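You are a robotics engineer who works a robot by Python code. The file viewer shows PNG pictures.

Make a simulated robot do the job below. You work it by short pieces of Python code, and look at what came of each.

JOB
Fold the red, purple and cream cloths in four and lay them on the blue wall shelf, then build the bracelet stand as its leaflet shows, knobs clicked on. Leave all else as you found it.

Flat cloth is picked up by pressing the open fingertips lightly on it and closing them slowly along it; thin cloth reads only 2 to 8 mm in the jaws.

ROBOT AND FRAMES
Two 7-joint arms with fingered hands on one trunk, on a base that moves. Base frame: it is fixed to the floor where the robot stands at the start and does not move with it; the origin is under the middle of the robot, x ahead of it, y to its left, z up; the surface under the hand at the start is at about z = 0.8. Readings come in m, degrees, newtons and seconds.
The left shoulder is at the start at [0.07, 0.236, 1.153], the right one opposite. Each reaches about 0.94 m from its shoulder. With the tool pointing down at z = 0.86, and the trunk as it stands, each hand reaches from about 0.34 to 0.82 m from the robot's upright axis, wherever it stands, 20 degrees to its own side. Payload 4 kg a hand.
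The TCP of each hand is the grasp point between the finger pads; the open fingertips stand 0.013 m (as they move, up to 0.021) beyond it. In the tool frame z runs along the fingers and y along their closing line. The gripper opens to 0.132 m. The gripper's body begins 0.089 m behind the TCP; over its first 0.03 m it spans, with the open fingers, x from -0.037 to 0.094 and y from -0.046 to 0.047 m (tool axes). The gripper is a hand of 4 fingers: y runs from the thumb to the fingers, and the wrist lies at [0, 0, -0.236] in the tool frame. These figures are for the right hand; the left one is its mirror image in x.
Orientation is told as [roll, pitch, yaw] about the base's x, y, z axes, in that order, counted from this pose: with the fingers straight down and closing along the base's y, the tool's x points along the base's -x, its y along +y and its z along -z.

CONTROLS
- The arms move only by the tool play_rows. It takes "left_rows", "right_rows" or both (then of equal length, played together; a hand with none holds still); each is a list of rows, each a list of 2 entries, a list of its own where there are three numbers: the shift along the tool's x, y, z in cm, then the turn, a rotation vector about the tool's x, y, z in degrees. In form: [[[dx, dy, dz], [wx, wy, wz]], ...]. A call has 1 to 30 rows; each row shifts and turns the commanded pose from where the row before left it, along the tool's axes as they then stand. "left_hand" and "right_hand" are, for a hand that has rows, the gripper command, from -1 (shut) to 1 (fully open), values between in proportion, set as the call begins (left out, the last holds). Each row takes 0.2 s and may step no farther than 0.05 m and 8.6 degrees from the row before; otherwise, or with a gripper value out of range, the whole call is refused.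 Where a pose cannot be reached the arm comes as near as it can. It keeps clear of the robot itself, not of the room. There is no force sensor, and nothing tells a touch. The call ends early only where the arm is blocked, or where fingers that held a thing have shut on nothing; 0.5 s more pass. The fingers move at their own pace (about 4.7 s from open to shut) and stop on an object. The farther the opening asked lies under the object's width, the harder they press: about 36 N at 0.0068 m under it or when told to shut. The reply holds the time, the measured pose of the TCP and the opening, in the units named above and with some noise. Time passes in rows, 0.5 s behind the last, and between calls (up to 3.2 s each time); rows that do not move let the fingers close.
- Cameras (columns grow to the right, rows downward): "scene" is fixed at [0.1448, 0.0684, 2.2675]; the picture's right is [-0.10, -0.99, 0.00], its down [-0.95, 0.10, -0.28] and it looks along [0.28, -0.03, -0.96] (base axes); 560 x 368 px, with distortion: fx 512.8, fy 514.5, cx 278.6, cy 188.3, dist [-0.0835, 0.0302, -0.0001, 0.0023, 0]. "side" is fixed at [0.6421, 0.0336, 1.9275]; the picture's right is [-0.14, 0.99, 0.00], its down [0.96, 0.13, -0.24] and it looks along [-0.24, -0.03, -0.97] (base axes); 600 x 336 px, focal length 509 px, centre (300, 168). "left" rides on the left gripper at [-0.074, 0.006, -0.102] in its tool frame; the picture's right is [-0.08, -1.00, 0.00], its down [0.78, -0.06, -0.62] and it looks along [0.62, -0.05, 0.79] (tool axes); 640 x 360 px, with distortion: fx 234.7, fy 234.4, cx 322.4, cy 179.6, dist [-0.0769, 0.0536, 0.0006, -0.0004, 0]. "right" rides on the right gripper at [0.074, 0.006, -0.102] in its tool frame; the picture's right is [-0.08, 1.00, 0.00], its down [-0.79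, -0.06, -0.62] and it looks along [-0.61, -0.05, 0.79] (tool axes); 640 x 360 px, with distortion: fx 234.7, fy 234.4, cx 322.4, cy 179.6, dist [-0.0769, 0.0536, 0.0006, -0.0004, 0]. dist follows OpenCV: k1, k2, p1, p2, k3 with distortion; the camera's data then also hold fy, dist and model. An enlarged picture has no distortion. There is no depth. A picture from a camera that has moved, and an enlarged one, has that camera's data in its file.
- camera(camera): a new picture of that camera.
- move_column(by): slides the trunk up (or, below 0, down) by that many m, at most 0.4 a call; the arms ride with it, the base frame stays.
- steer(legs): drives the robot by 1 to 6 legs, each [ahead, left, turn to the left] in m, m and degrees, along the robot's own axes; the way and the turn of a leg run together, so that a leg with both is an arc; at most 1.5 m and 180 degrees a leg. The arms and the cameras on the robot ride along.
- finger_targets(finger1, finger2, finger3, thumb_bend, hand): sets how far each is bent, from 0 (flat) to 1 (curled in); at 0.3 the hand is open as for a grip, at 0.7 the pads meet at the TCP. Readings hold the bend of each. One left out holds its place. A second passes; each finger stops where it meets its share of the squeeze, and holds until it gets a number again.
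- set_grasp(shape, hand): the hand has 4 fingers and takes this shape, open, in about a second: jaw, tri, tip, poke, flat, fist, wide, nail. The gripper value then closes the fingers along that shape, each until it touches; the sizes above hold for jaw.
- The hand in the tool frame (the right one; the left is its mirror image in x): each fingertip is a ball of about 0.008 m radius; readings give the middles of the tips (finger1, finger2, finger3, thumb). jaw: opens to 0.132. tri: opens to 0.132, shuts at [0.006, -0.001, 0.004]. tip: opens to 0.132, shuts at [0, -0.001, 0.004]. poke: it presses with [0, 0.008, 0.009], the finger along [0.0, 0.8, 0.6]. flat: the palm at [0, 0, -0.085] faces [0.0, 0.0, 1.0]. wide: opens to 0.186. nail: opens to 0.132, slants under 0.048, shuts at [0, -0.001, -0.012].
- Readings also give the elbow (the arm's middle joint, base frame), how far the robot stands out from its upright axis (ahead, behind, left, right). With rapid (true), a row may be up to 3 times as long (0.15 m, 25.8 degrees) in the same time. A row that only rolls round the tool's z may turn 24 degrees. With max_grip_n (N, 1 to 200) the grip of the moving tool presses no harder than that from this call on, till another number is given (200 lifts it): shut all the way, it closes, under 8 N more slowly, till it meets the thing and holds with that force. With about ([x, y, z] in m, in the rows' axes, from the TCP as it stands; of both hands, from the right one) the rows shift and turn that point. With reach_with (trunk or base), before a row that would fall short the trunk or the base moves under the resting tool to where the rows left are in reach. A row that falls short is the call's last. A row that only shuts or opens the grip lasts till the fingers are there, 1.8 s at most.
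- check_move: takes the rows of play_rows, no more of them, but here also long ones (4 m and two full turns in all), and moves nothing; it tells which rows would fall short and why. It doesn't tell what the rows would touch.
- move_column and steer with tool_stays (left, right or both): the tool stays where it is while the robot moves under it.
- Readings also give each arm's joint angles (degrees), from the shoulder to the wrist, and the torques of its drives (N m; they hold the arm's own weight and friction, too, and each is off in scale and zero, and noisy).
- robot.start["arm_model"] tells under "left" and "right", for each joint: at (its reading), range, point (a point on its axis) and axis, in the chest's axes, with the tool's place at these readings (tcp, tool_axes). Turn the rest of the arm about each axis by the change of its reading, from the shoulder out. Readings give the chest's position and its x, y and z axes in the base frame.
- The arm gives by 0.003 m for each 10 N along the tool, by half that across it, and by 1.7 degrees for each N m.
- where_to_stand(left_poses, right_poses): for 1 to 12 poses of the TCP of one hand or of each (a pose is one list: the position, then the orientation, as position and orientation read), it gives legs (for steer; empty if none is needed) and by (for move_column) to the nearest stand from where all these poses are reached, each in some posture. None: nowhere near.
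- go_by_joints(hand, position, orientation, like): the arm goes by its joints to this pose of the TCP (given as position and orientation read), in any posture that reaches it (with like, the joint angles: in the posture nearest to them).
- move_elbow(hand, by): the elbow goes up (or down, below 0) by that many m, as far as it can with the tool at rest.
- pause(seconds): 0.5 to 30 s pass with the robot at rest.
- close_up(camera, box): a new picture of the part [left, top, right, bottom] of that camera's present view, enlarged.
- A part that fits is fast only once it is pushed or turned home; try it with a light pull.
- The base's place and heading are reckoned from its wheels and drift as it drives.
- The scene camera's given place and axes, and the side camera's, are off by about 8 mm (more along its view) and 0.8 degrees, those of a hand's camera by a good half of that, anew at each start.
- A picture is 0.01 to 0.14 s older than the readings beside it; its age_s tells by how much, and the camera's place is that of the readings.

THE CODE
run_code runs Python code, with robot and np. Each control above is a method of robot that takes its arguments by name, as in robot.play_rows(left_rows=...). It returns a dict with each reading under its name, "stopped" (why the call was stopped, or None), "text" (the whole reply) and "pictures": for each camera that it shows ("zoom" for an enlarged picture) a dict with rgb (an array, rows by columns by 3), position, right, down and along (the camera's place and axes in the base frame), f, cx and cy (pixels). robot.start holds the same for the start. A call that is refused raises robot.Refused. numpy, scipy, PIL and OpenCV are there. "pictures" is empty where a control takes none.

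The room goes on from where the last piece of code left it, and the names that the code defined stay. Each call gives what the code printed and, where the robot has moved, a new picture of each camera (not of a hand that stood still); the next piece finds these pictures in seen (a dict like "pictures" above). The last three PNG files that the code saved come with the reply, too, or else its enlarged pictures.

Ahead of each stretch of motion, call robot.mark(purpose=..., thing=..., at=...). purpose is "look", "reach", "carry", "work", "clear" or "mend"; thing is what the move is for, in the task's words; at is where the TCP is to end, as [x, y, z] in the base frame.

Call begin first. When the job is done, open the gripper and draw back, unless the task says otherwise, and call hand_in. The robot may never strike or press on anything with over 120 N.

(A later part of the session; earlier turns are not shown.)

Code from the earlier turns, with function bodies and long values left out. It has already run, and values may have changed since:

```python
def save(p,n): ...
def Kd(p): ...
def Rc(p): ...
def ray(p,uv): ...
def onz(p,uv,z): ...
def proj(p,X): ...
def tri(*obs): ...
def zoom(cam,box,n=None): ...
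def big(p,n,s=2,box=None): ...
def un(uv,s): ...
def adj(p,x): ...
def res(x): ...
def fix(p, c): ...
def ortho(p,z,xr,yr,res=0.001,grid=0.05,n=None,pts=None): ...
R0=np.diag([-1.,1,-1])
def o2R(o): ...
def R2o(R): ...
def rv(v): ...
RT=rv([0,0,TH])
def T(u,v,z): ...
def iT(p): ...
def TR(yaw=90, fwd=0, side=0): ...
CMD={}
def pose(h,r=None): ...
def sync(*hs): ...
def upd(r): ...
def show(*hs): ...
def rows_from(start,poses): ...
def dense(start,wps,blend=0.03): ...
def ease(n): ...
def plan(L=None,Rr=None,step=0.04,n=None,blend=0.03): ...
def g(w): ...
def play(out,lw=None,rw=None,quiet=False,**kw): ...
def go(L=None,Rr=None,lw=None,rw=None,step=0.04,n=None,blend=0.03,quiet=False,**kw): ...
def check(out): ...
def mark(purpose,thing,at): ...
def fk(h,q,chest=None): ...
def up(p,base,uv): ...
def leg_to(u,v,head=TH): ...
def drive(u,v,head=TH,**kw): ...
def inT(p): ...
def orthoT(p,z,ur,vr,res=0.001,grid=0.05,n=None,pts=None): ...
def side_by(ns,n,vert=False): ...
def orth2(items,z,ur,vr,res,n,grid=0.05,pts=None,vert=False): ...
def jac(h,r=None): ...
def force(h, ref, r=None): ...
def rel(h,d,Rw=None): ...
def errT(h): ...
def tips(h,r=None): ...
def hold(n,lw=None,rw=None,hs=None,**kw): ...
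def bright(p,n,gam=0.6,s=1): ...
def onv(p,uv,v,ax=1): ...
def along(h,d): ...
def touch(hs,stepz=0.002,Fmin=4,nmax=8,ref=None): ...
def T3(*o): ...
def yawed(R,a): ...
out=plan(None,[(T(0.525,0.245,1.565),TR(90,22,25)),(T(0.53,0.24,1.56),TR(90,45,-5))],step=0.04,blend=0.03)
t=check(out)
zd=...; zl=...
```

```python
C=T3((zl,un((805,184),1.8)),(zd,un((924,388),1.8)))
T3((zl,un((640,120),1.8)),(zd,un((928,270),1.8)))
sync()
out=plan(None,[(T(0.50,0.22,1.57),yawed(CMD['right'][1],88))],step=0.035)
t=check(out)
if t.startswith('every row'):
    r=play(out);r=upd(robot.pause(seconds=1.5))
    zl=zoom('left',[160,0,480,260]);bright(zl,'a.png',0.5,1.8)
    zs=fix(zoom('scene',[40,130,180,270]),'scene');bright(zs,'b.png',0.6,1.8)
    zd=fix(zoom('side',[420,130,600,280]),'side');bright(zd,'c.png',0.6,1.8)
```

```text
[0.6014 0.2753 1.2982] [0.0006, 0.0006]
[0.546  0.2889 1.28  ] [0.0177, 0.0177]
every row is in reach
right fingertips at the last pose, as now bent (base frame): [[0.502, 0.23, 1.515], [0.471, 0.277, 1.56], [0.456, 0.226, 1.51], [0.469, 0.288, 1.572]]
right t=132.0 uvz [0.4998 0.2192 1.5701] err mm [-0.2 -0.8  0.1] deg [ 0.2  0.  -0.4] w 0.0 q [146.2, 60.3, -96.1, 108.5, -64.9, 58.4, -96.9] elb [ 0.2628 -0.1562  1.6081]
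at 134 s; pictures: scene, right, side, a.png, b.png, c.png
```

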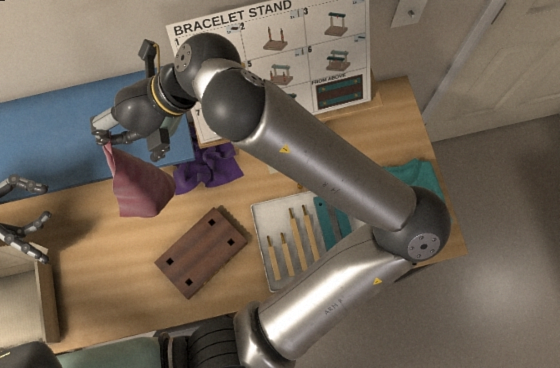

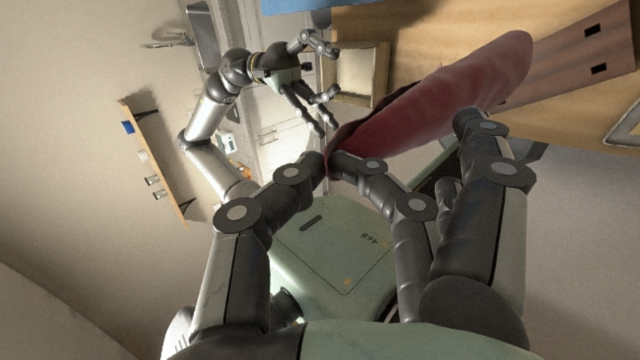

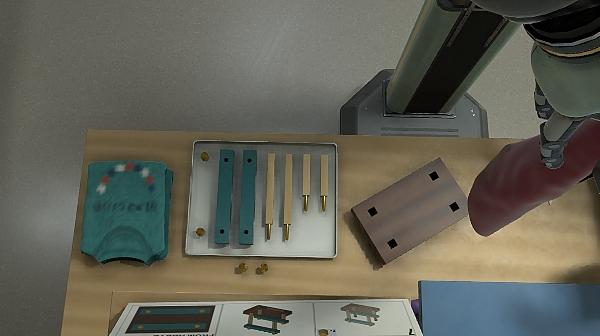

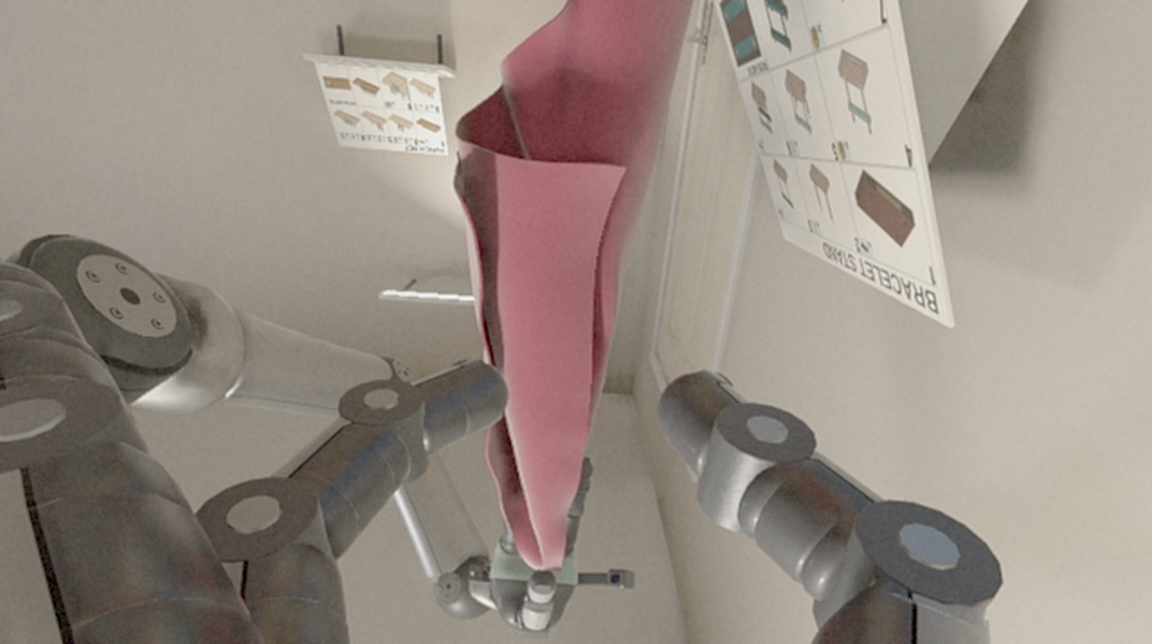

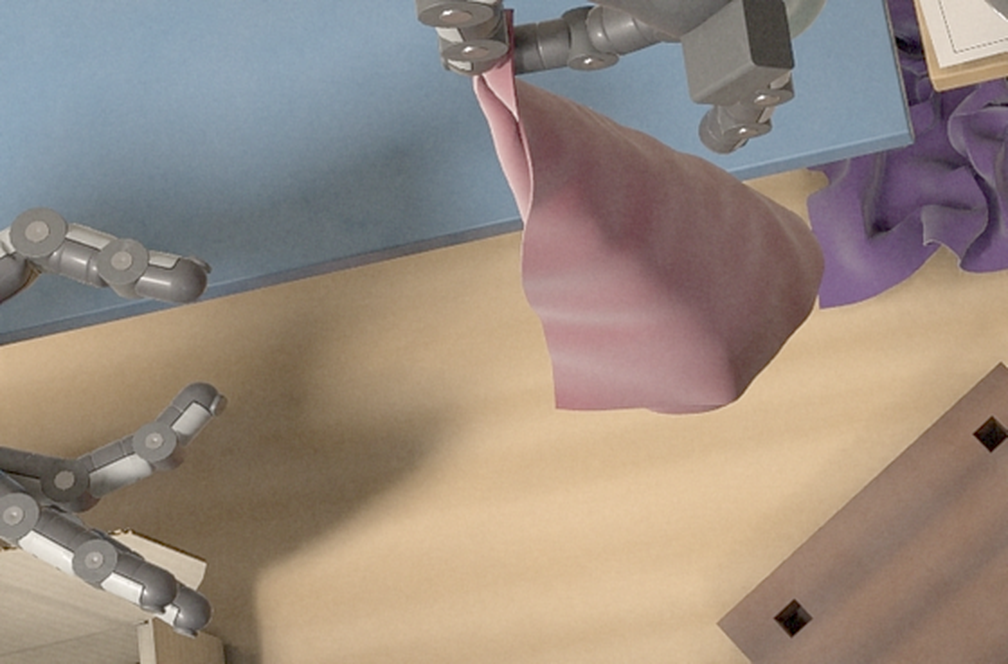

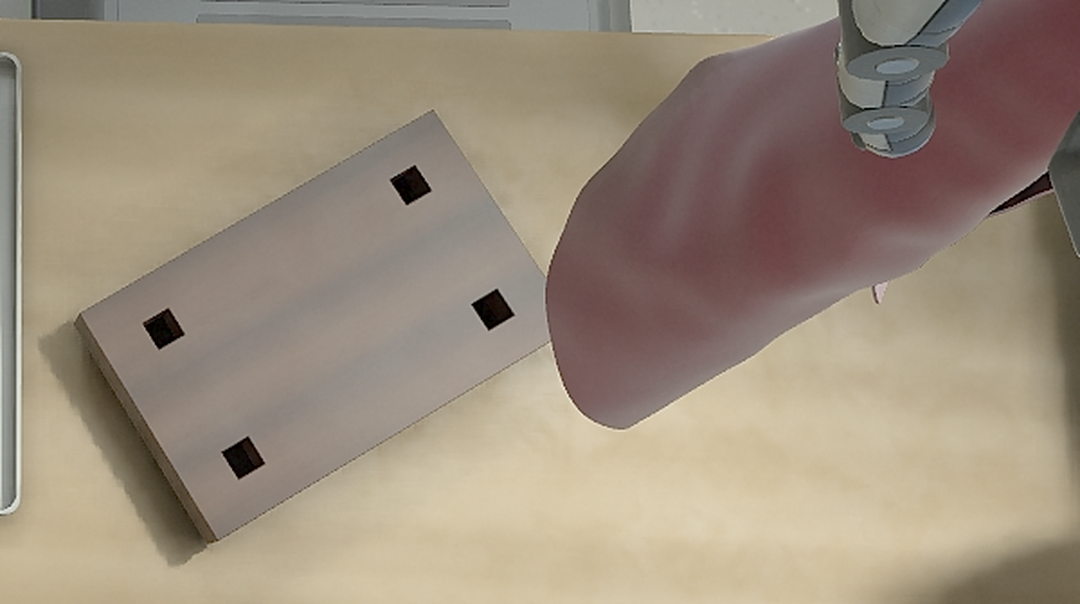

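```python
zl2=zoom('left',[260,40,360,130]);bright(zl2,'a.png',0.45,1.8)
T3((zl,un((626,167),1.8)),(zd,un((879,303),1.8)))
for q in((458,152),(455,185),(460,140)): T3((zl,un(q,1.8)),(zs,un((556,408),1.8)))
tl=tips('left');print(tl,proj(zs,T(*tl[3]))*1.8,proj(zs,T(*tl[1]))*1.8)
zr=zoom('right',[320,10,550,190]);bright(zr,'b.png',0.45,1.8)
```

```text
[0.5261 0.2695 1.2978] [0.0001, 0.0001]
[0.4604 0.2952 1.2967] [0.0012, 0.0012]
[0.4577 0.2922 1.3079] [0.002, 0.002]
[0.4615 0.2962 1.2927] [0.0011, 0.0011]
[[0.4087 0.4343 1.3251]
 [0.4845 0.4139 1.3439]
 [0.4081 0.4278 1.3709]
 [0.5375 0.4158 1.345 ]] [194.0774 260.9359] [213.2349 384.9203]
at 134 s; pictures: a.png, b.png
```

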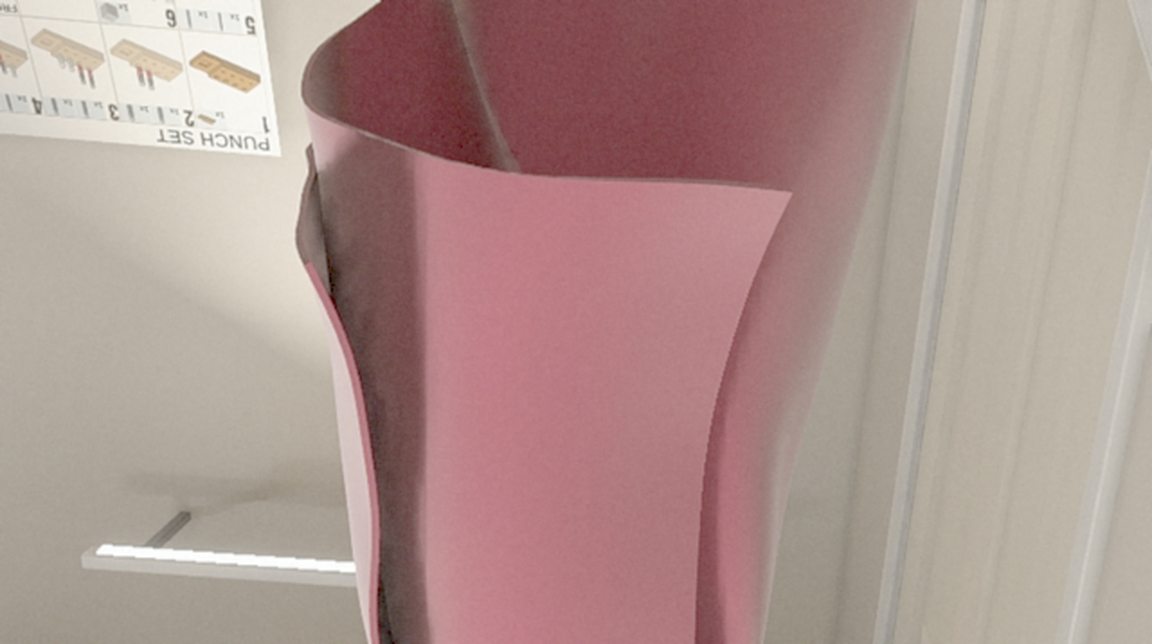

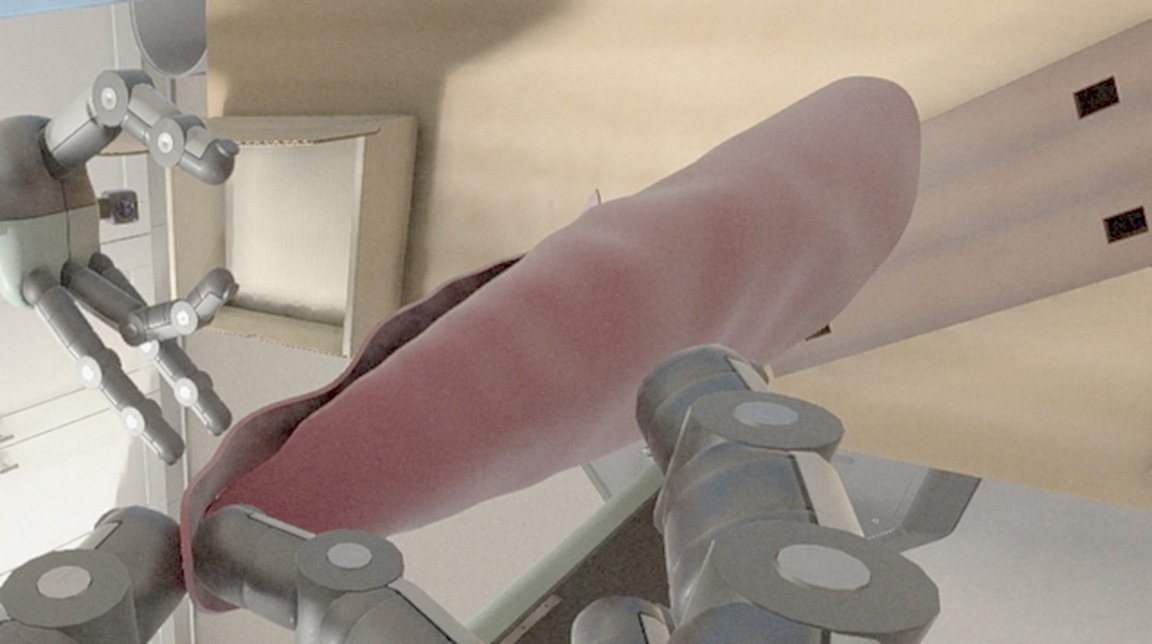

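```python
sync('left')
out=plan([(T(0.465,0.37,1.33),TR(90,0,-80)),(T(0.459,0.318,1.323),TR(90,0,-80))],None,step=0.03,blend=0.02)
t=check(out)
if t.startswith('every row'):
    r=play(out,lw=0.022)
    zl3=zoom('left',[240,40,420,200]);bright(zl3,'a.png',0.45,1.8)
    zs=fix(zoom('scene',[70,180,160,260]),'scene');bright(zs,'b.png',0.6,1.8);print(tips('left'))
```

```text
every row is in reach
left fingertips at the last pose, as now bent (base frame): [[0.314, 0.374, 1.302], [0.393, 0.364, 1.321], [0.315, 0.366, 1.347], [0.444, 0.372, 1.322]]
left t=135.8 uvz [0.4599 0.3179 1.3219] err mm [ 0.9 -0.1 -1.1] deg [0.1 0.1 0.3] w 0.0224 q [95.8, 59.1, -112.6, 136.6, 1.7, 11.7, -13.2] elb [0.3542 0.8844 1.4559]
[[0.3604 0.3304 1.3003]
 [0.441  0.3135 1.3209]
 [0.3587 0.3245 1.3462]
 [0.4812 0.3152 1.3217]]
at 137 s; pictures: scene, left, side, a.png, b.png
```

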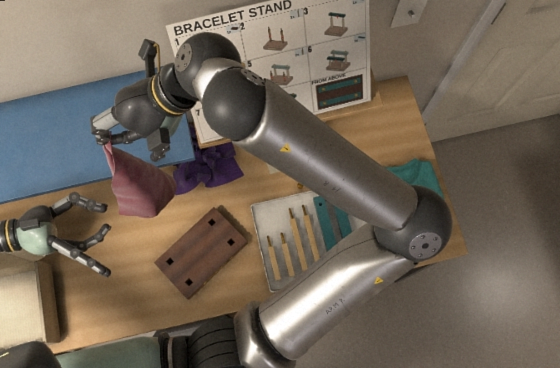

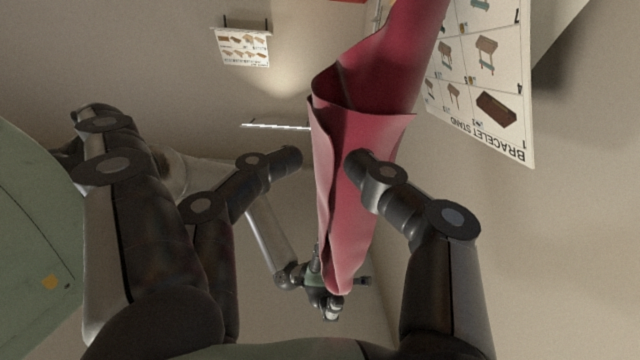

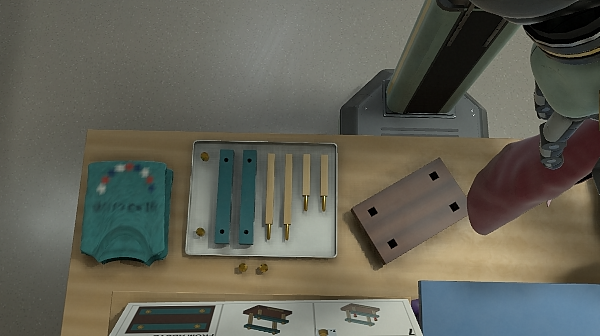

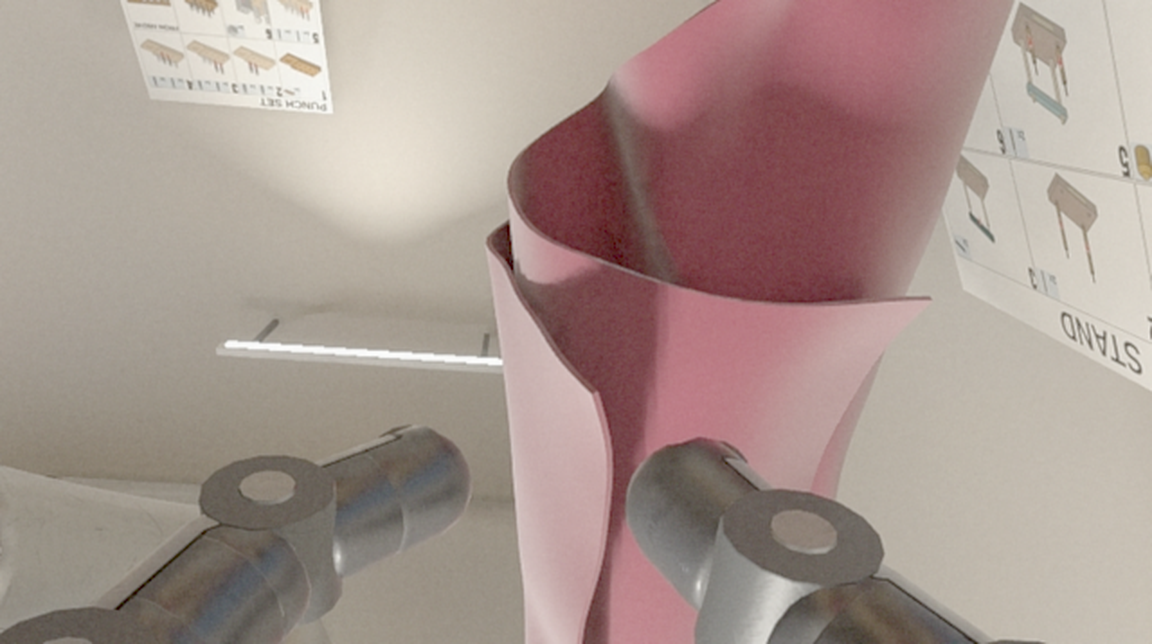

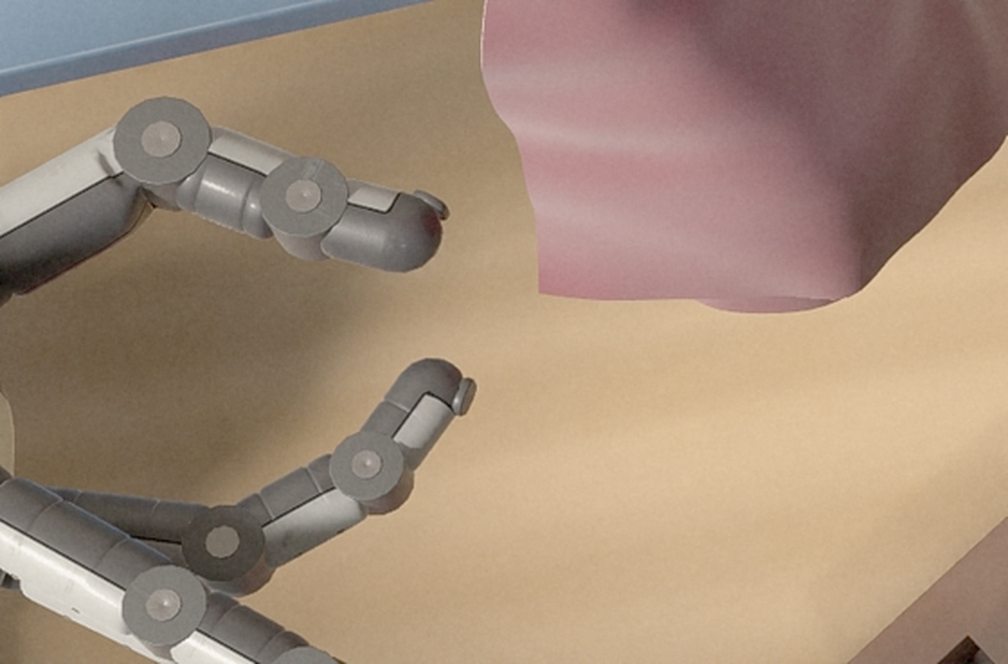

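```python
C=T3((zl3,un((597,392),1.8)),(zl2,un((308,264),1.8)))
T3((zl3,un((930,298),1.8)),(zl2,un((792,192),1.8)))
T3((zl3,un((668,283),1.8)),(zl2,un((420,154),1.8)))
T3((zl3,un((487,243),1.8)),(zl2,un((310,147),1.8)))
tl=tips('left');print(proj(zs,T(*tl[3]))*1.8,proj(zs,T(*tl[1]))*1.8,'seen (405,235),(425,392)')
print(proj(zs,T(*C))*1.8,'seen (539,293)')
print(proj(zl3,T(*tl[3]))*1.8,proj(zl3,T(*tl[1]))*1.8)
```

```text
[0.4647 0.306  1.3079] [0.0026, 0.0026]
[0.5272 0.2662 1.2974] [0.0009, 0.0009]
[0.476  0.2887 1.2952] [0.002, 0.002]
[0.4479 0.2212 1.2997] [0.0007, 0.0007]
[417.4014 202.7026] [448.9246 366.701 ] seen (405,235),(425,392)
[485.0406 275.553 ] seen (539,293)
[695.0142 528.9108] [408.6143 500.3776]
at 137 s; pictures: none, as the robot has not moved
```

```python
C=T3((zl3,un((597,392),1.8)),(zs,un((557,264),1.8)))
tgt=C+np.array([-0.002,-0.014,0.011])+np.array([0,0.0045,0.001])
r=go([(T(*tgt),TR(90,0,-80))],step=0.015);print(tips('left'))
bright(zoom('left',[240,60,420,220]),'a.png',0.45,1.5)
r=hold(6,lw=0.0);print(r['left_bend'])
bright(zoom('left',[240,60,420,220]),'b.png',0.45,1.5)
```

```text
[0.4657 0.2896 1.3098] [0.0024, 0.0024]
left t=138.7 uvz [0.4648 0.2801 1.3212] err mm [ 1.1  0.1 -0.6] deg [0.1 0.2 0.3] w 0.0224 q [95.8, 51.3, -112.3, 134.4, 4.0, 6.6, -11.1] elb [0.3909 0.8536 1.4579]
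[[0.3653 0.2926 1.2996]
 [0.4459 0.2758 1.3202]
 [0.3636 0.2867 1.3456]
 [0.4861 0.2774 1.321 ]]
left t=142.4 uvz [0.4646 0.2804 1.3213] err mm [ 1.   0.3 -0.5] deg [0.1 0.2 0.3] w 0.0 q [95.8, 51.3, -112.3, 134.4, 4.0, 6.6, -11.1] elb [0.3909 0.8536 1.4579]
[0.25, 0.7, 0.26, 0.7]
at 142 s; pictures: scene, left, side, a.png, b.png
```

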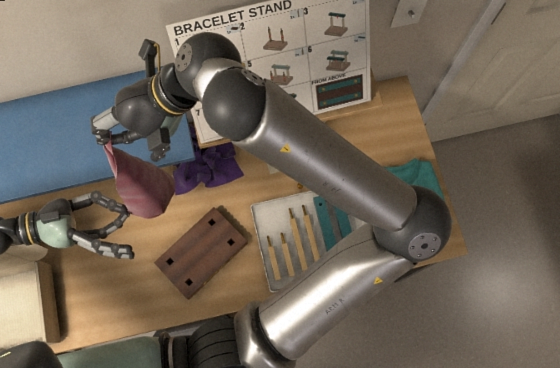

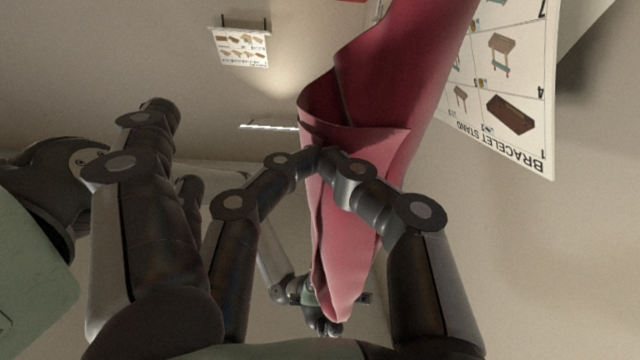

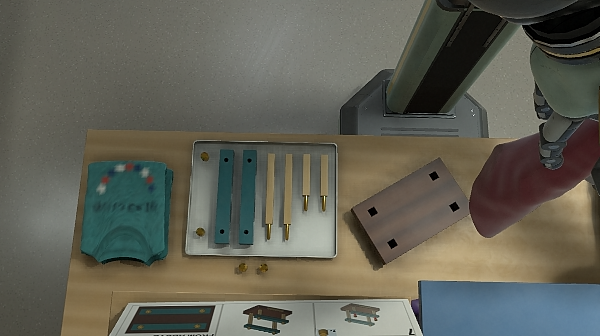

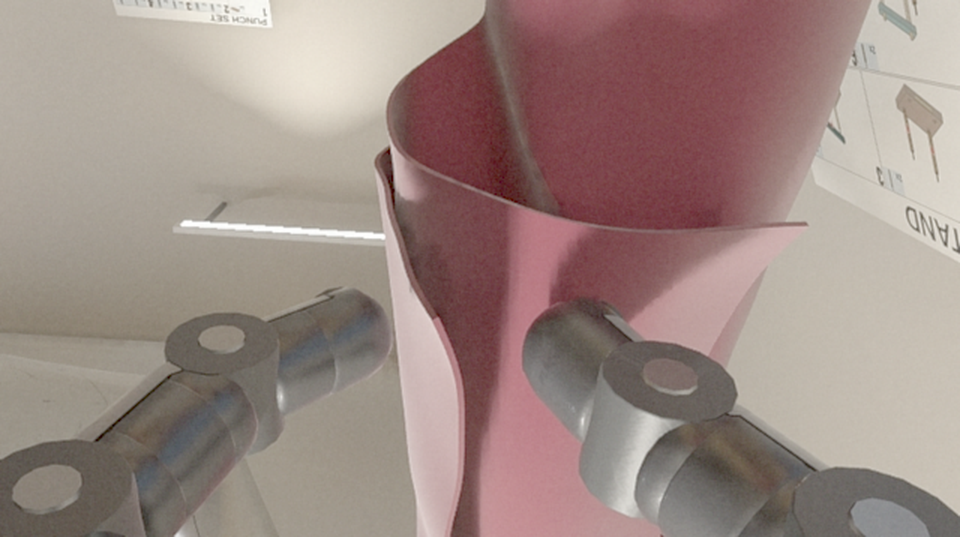

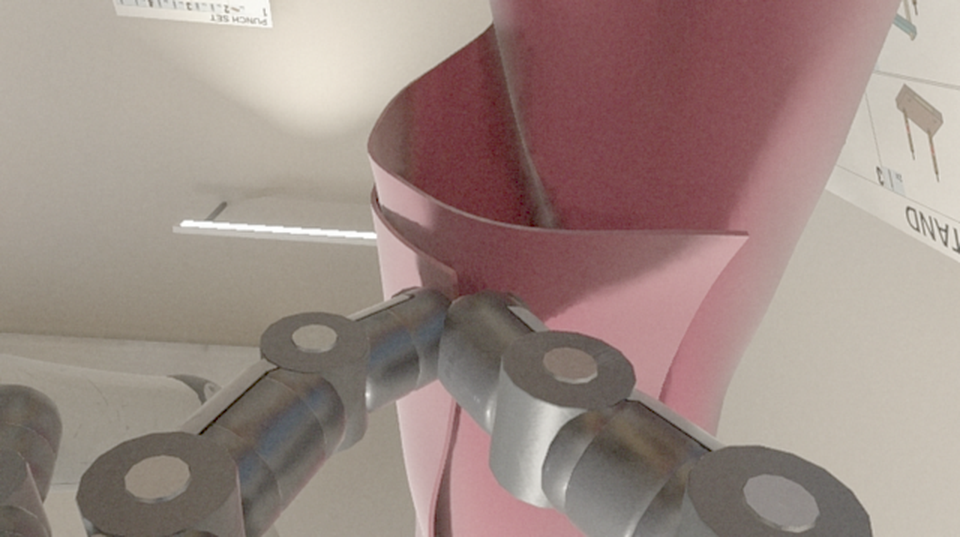

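```python
sync()
p,R=CMD['right'];Rn=yawed(TR(90,45,0)@rv([0,0,0]),88)
for a in(25,-25): print(a,iT((R@rv([0,a,0]))[:,2]))
Rn=R@rv([0,25,0])
out=plan([(T(0.465,0.325,1.325),TR(90,0,-80))],[(p,Rn)],step=0.025)
t=check(out)
if t.startswith('every row'):
    r=play(out,lw=0.024);r=upd(robot.pause(seconds=1.0))
    zl3=zoom('left',[240,40,420,200]);bright(zl3,'a.png',0.45,1.8)
    zs=fix(zoom('scene',[70,170,170,260]),'scene');bright(zs,'b.png',0.6,1.8);print(tips('left'))
```

```text
25 [ 0.503   0.6256 -0.5963]
-25 [-0.3382  0.6594 -0.6714]
every row is in reach
left fingertips at the last pose, as now bent (base frame): [[0.342, 0.37, 1.301], [0.417, 0.371, 1.324], [0.345, 0.363, 1.347], [0.427, 0.376, 1.324]]
right fingertips at the last pose, as now bent (base frame): [[0.501, 0.223, 1.522], [0.473, 0.277, 1.56], [0.46, 0.233, 1.504], [0.471, 0.287, 1.572]]
left t=144.7 uvz [0.4649 0.3249 1.3251] err mm [-0.1 -0.1  0.1] deg [ 0.  -0.3 -0.1] w 0.0232 q [97.3, 60.2, -112.7, 135.9, 1.4, 14.1, -12.6] elb [0.3488 0.8881 1.4571]
right t=144.7 uvz [0.4998 0.2191 1.5699] err mm [-0.2  0.1 -0.4] deg [-0.4 -0.1  0.2] w 0.0 q [151.8, 68.9, -90.9, 127.8, -61.6, 34.4, -79.9] elb [ 0.2224 -0.1827  1.58  ]
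[[0.3626 0.3416 1.3035]
 [0.4447 0.3197 1.3237]
 [0.3653 0.3309 1.3489]
 [0.4869 0.321  1.3249]]
at 146 s; pictures: scene, right, left, side, a.png, b.png
```

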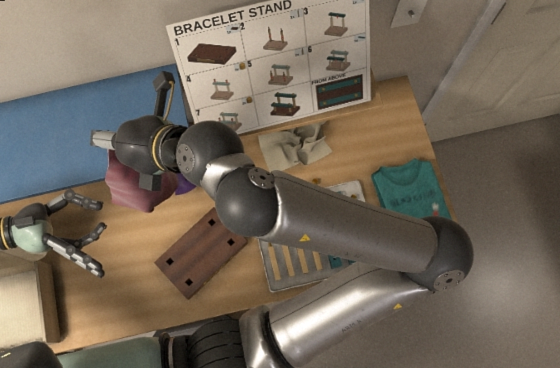

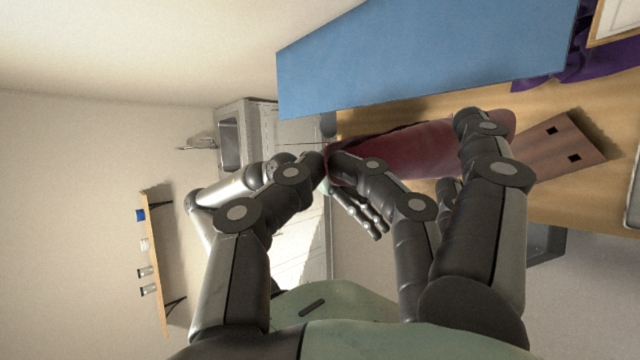

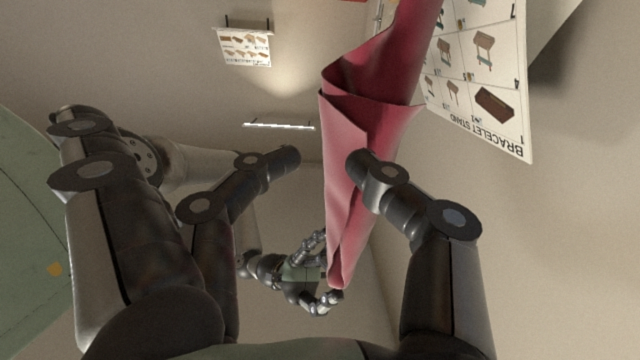

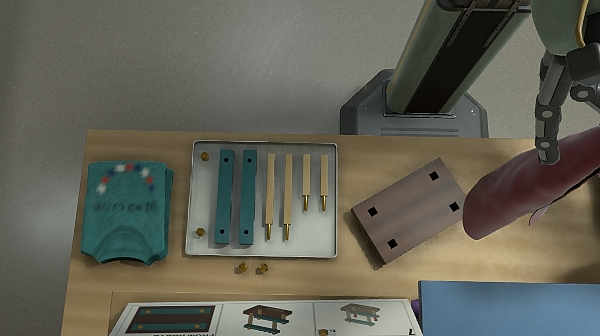

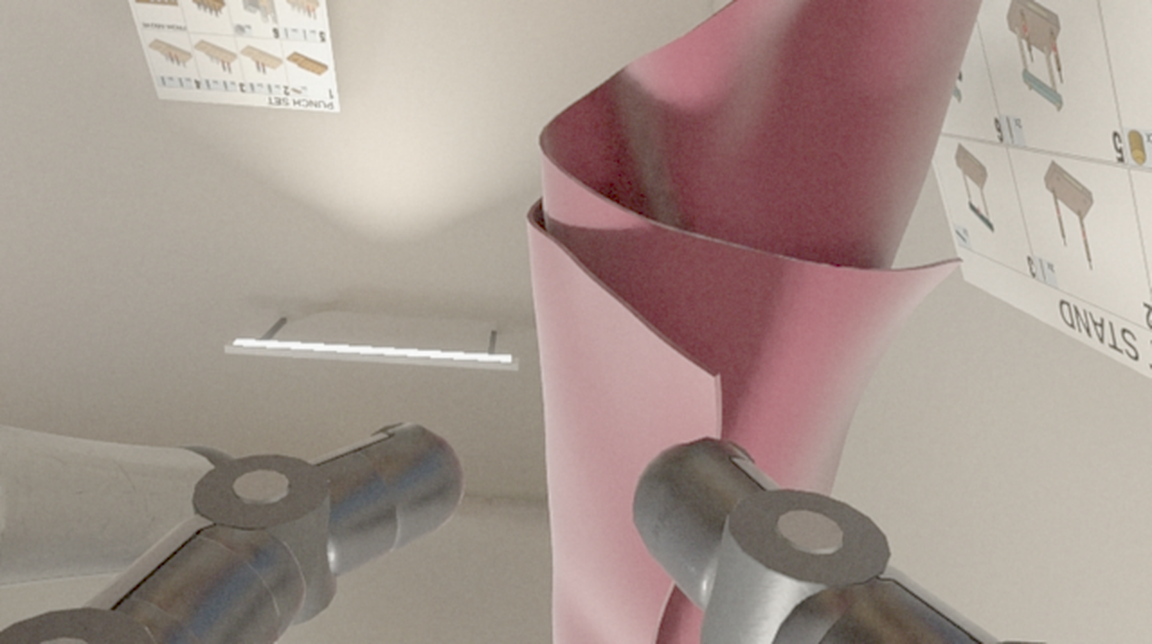

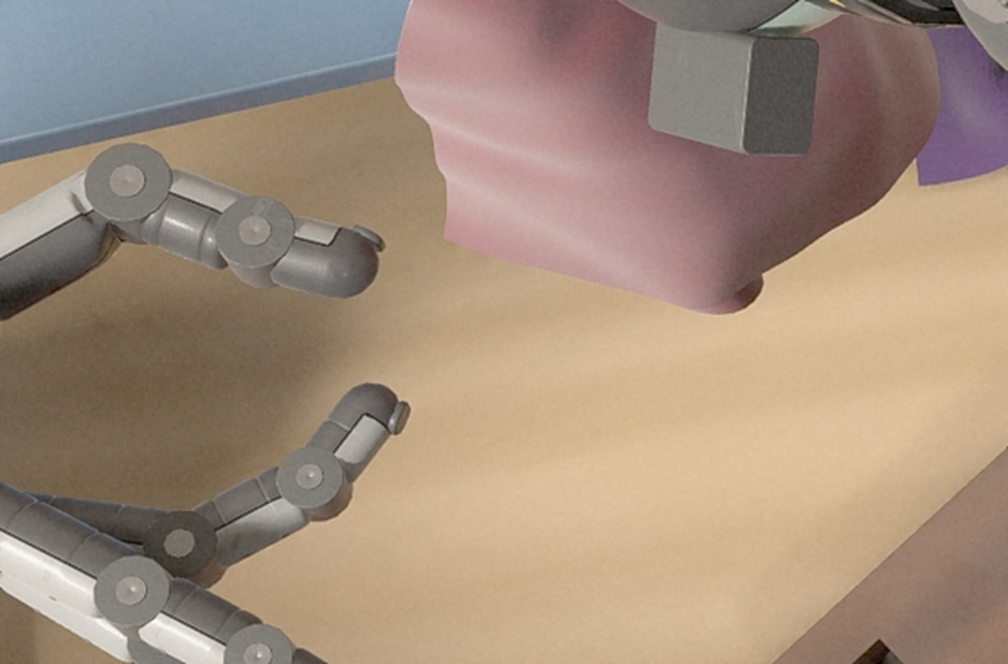

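```python
tl=tips('left');pr=np.array([proj(zs,T(*tl[3])),proj(zs,T(*tl[1]))]);sn=un([(345,262),(363,415)],1.8);off=(pr-sn).mean(0);print(off*1.8)
C=T3((zl3,un((718,376),1.8)),(zs,un((446,238),1.8)+off))
B=T3((zl3,un((528,215),1.8)),(zs,un((715,312),1.8)+off))
zd=fix(zoom('side',[480,170,600,250]),'side');bright(zd,'c.png',0.5,1.8)
# lower edge of the other flap, on its known height
for z in(1.29,1.30):
    print(z,np.array([iT(onz(zl3,un(q,1.8),z)) for q in[(545,150),(600,198),(680,230),(780,256),(890,268),(962,260)]]))
T3((zl3,un((962,260),1.8)),(fix(robot.camera(camera='side')['pictures']['side'],'side'),(528,222)))
```

```text
[ 21.2533 -26.0201]
[0.4916 0.2969 1.3103] [0.0004, 0.0004]
[0.4601 0.2336 1.2965] [0.0001, 0.0001]
1.29 [[0.4643 0.1404 1.29  ]
 [0.4734 0.2537 1.29  ]
 [0.4836 0.2886 1.29  ]
 [0.4948 0.3069 1.29  ]
 [0.5091 0.3102 1.29  ]
 [0.5241 0.298  1.29  ]]
1.3 [[ 0.4668 -0.0114  1.3   ]
 [ 0.4804  0.1596  1.3   ]
 [ 0.4958  0.2125  1.3   ]
 [ 0.5128  0.24    1.3   ]
 [ 0.5343  0.245   1.3   ]
 [ 0.557   0.2267  1.3   ]]
[0.5493 0.2402 1.298 ] [0.0013, 0.0013]
at 146 s; pictures: c.png
```

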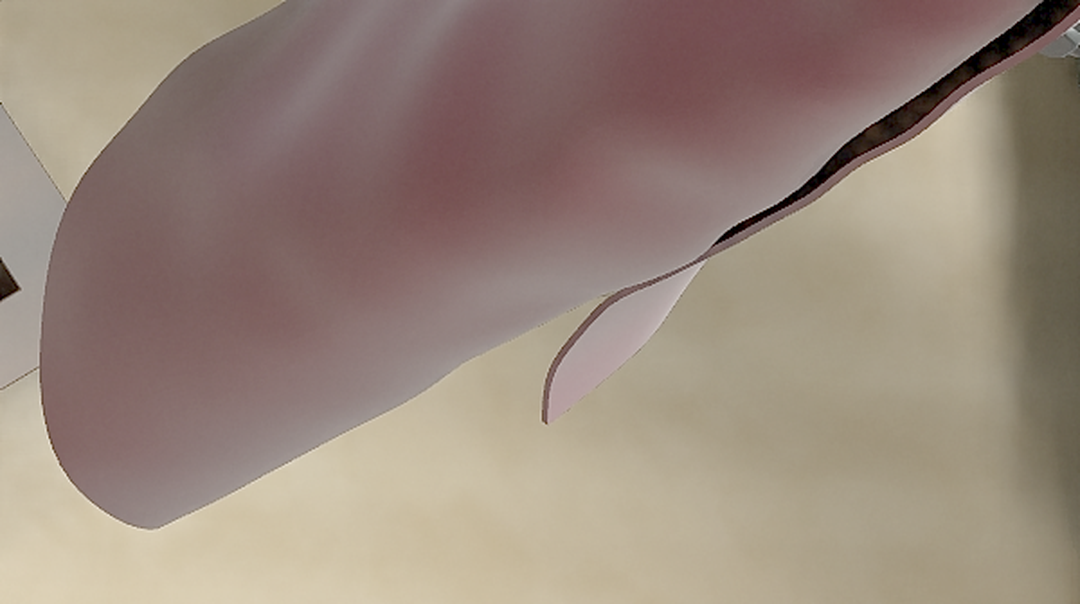

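```python
sync('left')
RL=yawed(TR(90,0,-80),-18);zt=iT(RL[:,2])
P=np.array([0.485,0.2825,1.320])-0.0045*zt
r=go([(T(*(P-0.035*zt)),RL),(T(*P),RL)],step=0.018,blend=0.008);print(tips('left'))
bright(zoom('left',[240,60,420,220]),'a.png',0.45,1.5)
r=hold(6,lw=0.0);print(r['left_bend'])
bright(zoom('left',[240,60,420,220]),'b.png',0.45,1.5)
```

```text
left t=148.1 uvz [0.4867 0.2864 1.3208] err mm [ 0.4 -0.3  0. ] deg [0.  0.2 0. ] w 0.0232 q [96.3, 45.0, -110.4, 117.0, 1.6, 35.7, -11.3] elb [0.4169 0.8263 1.463 ]
[[0.3944 0.3336 1.3001]
 [0.466  0.2875 1.3196]
 [0.394  0.3225 1.3455]
 [0.5065 0.2759 1.3204]]
left t=151.4 uvz [0.4867 0.2869 1.3209] err mm [0.3 0.2 0.1] deg [0.  0.2 0.1] w 0.0 q [96.3, 45.1, -110.4, 117.0, 1.5, 35.7, -11.3] elb [0.4169 0.8263 1.463 ]
[0.26, 0.7, 0.27, 0.7]
at 151 s; pictures: scene, left, side, a.png, b.png
```

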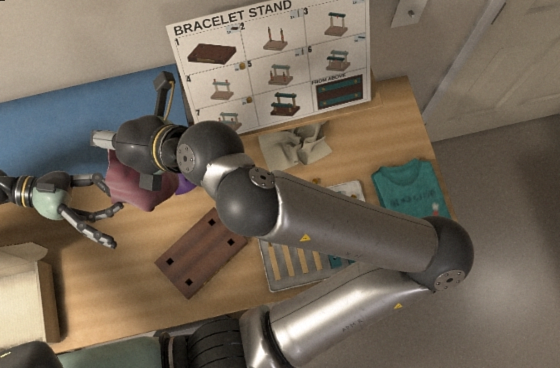

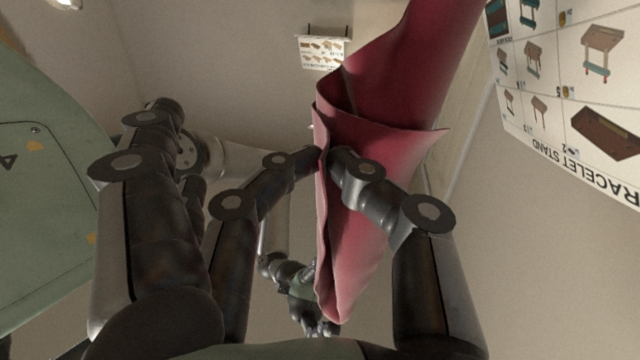

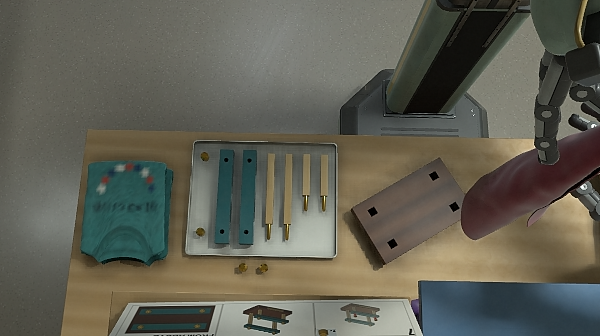

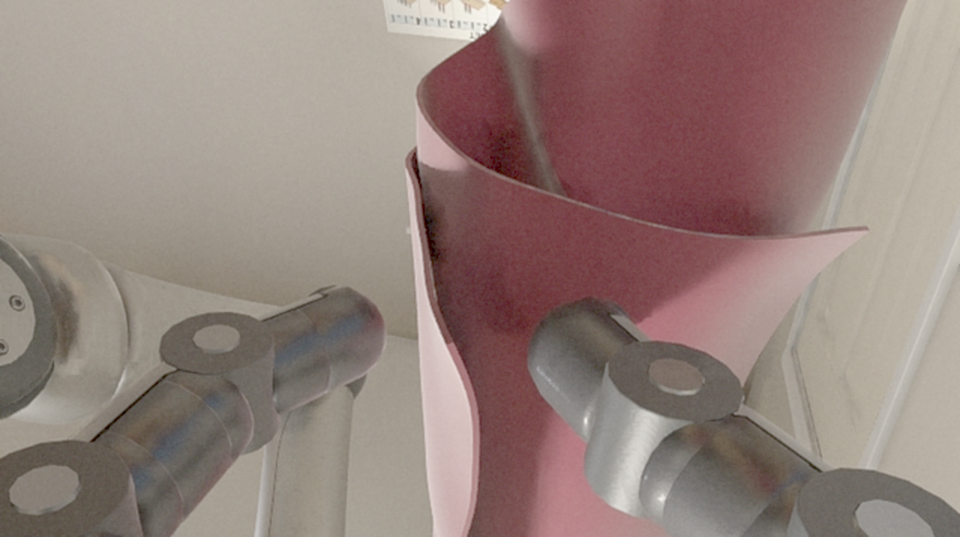

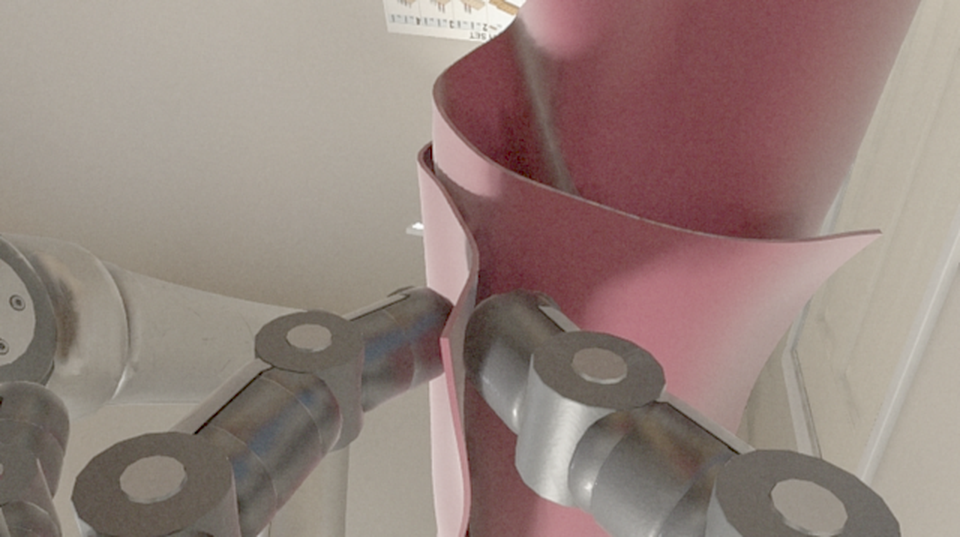

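```python
def TD(fwd,side,yaw=90): return RT@rv([0,-fwd,0])@rv([side,0,0])@rv([0,0,yaw])@R0
sync()
mark('work','red cloth',T(0.57,0.27,1.355))
out=plan([(T(0.51,0.41,1.34),TD(5,-45)),(T(0.54,0.50,1.37),TD(10,-15)),(T(0.565,0.521,1.355),TD(12,-8))],[(T(0.51,0.235,1.48),yawed(TD(35,0),40)),(T(0.54,0.262,1.40),TD(14,14)),(T(0.565,0.271,1.355),TD(12,14))],step=0.035,blend=0.03)
print(np.round([np.linalg.norm(a[0]-b[0]) for a,b in zip(out['left'],out['right'])],3))
t=check(out)
```

```text
[0.255 0.247 0.237 0.229 0.223 0.218 0.215 0.214 0.214 0.215 0.217 0.222 0.227 0.235 0.241 0.247 0.25 ]
every row is in reach
left fingertips at the last pose, as now bent (base frame): [[0.42, 0.598, 1.331], [0.492, 0.584, 1.346], [0.425, 0.553, 1.337], [0.508, 0.586, 1.352]]
right fingertips at the last pose, as now bent (base frame): [[0.458, 0.309, 1.33], [0.52, 0.34, 1.348], [0.449, 0.353, 1.341], [0.536, 0.341, 1.352]]
at 151 s; pictures: scene, side
```

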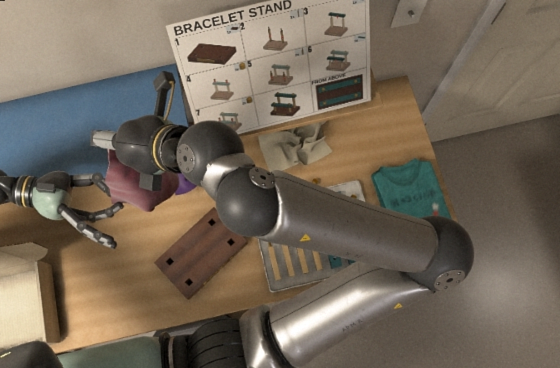

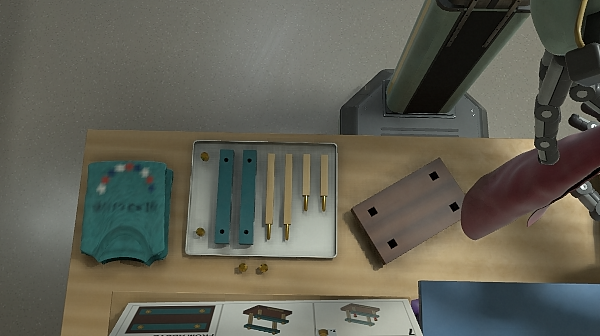

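```python
r=play(out);r=upd(robot.pause(seconds=1.0));print(r['left_bend'],r['right_bend'],np.linalg.norm(tips('left')[1]-tips('right')[1]))
bright(robot.camera(camera='left')['pictures']['left'],'a.png',0.6,1.6);bright(robot.camera(camera='right')['pictures']['right'],'b.png',0.6,1.6)
```

```text
left t=155.9 uvz [0.5653 0.5215 1.3543] err mm [ 0.3  0.5 -0.7] deg [-0.1  0.1 -0.1] w 0.0 q [145.6, 39.9, -119.6, 120.3, -64.9, 29.7, -9.9] elb [0.3242 0.8024 1.6701]
right t=155.9 uvz [0.5661 0.2721 1.3555] err mm [1.1 1.1 0.5] deg [ 0.3  0.  -0.2] w 0.0 q [131.9, 39.1, -102.7, 118.5, -69.3, 25.4, -5.6] elb [ 0.3689 -0.0654  1.632 ]
[0.26, 0.7, 0.27, 0.7] [0.27, 0.69, 0.26, 0.7] 0.24594585893192938
at 158 s; pictures: scene, right, left, side, a.png, b.png
```

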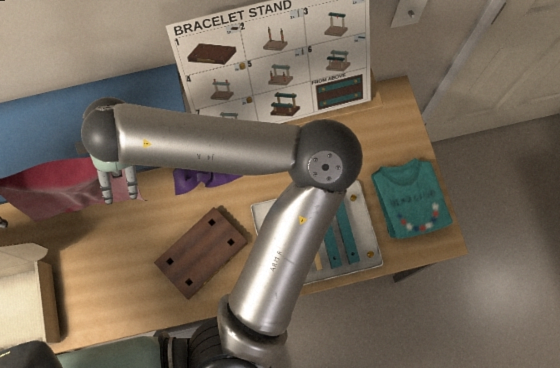

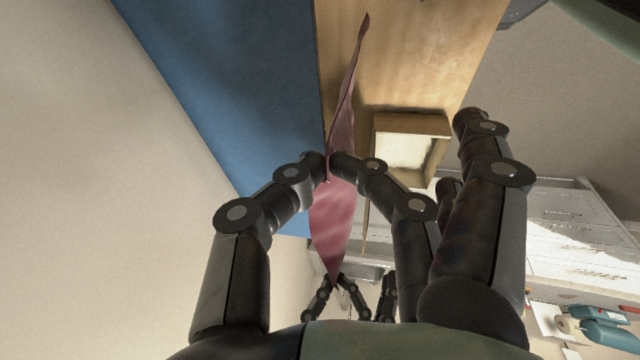

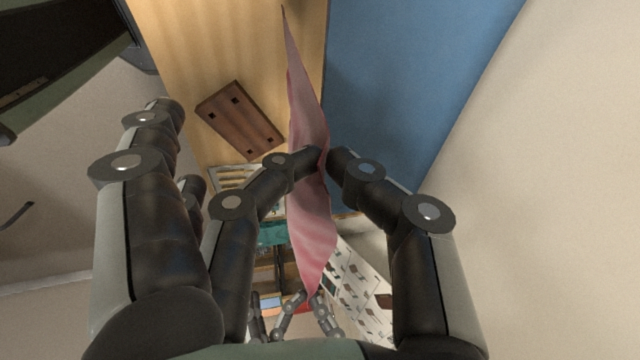

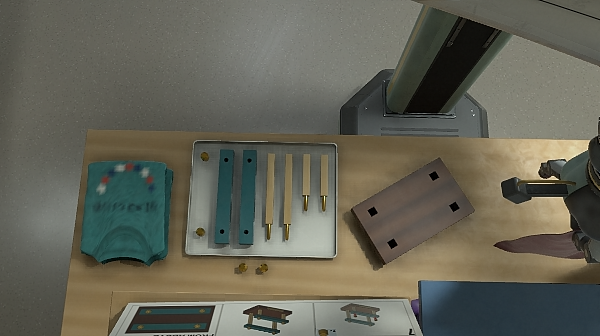

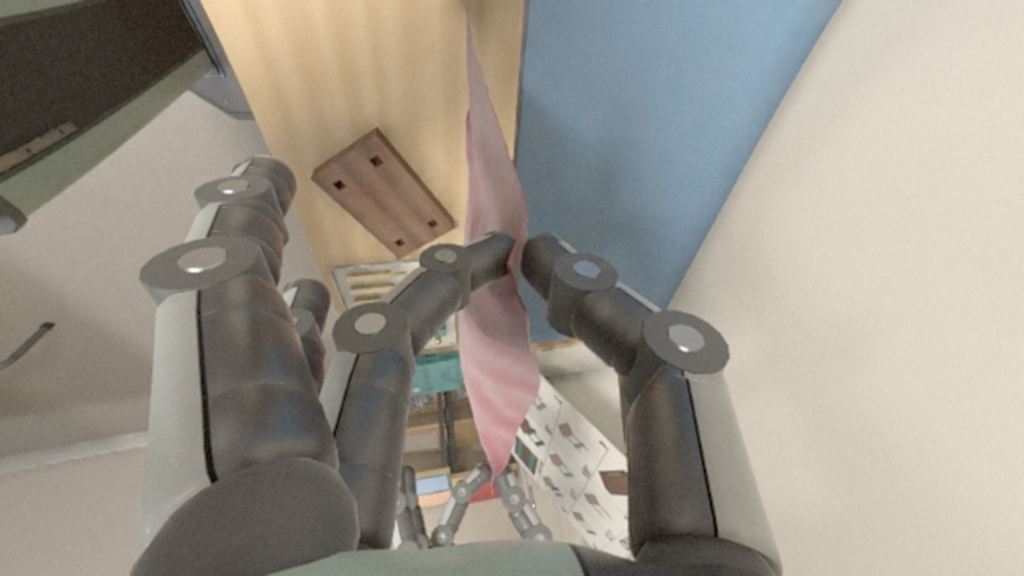

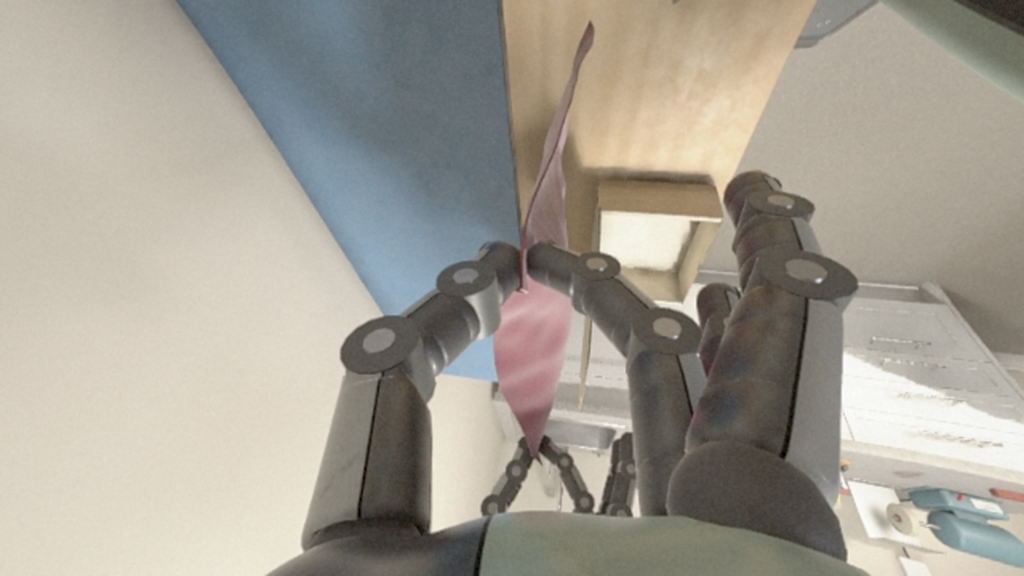

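```python
def both(wps,vl,vr,sl,sr,dzr=0.0):
    return [(T(u,vl,z),TD(f,sl)) for u,z,f in wps],[(T(u,vr,z+dzr),TD(f,sr)) for u,z,f in wps]
L,Rr=both([(0.68,1.325,14),(0.79,1.295,18)],0.527,0.269,-8,12)
out=plan(L,Rr,step=0.022,blend=0.04);t=check(out)
if t.startswith('every row'):
    r=play(out)
    PL=robot.camera(camera='left')['pictures']['left'];PR=robot.camera(camera='right')['pictures']['right']
    bright(PL,'a.png',0.6,2);bright(PR,'b.png',0.6,2)
```

```text
every row is in reach
left fingertips at the last pose, as now bent (base frame): [[0.646, 0.632, 1.264], [0.716, 0.617, 1.286], [0.65, 0.587, 1.27], [0.731, 0.619, 1.293]]
right fingertips at the last pose, as now bent (base frame): [[0.684, 0.334, 1.263], [0.745, 0.365, 1.286], [0.675, 0.379, 1.272], [0.76, 0.366, 1.293]]
left t=162.7 uvz [0.7906 0.5264 1.295 ] err mm [ 0.6 -0.6  0. ] deg [-0.1 -0.  -0.2] w 0.0 q [124.5, 22.9, -126.4, 77.1, -56.5, 25.5, -32.9] elb [0.433  0.7126 1.615 ]
right t=162.7 uvz [0.7907 0.2698 1.2954] err mm [0.7 0.8 0.4] deg [ 0.1  0.1 -0. ] w 0.0 q [118.6, 19.9, -115.6, 73.5, -60.9, 22.4, -32.6] elb [0.4509 0.0384 1.5918]
at 163 s; pictures: scene, right, left, side, a.png, b.png
```

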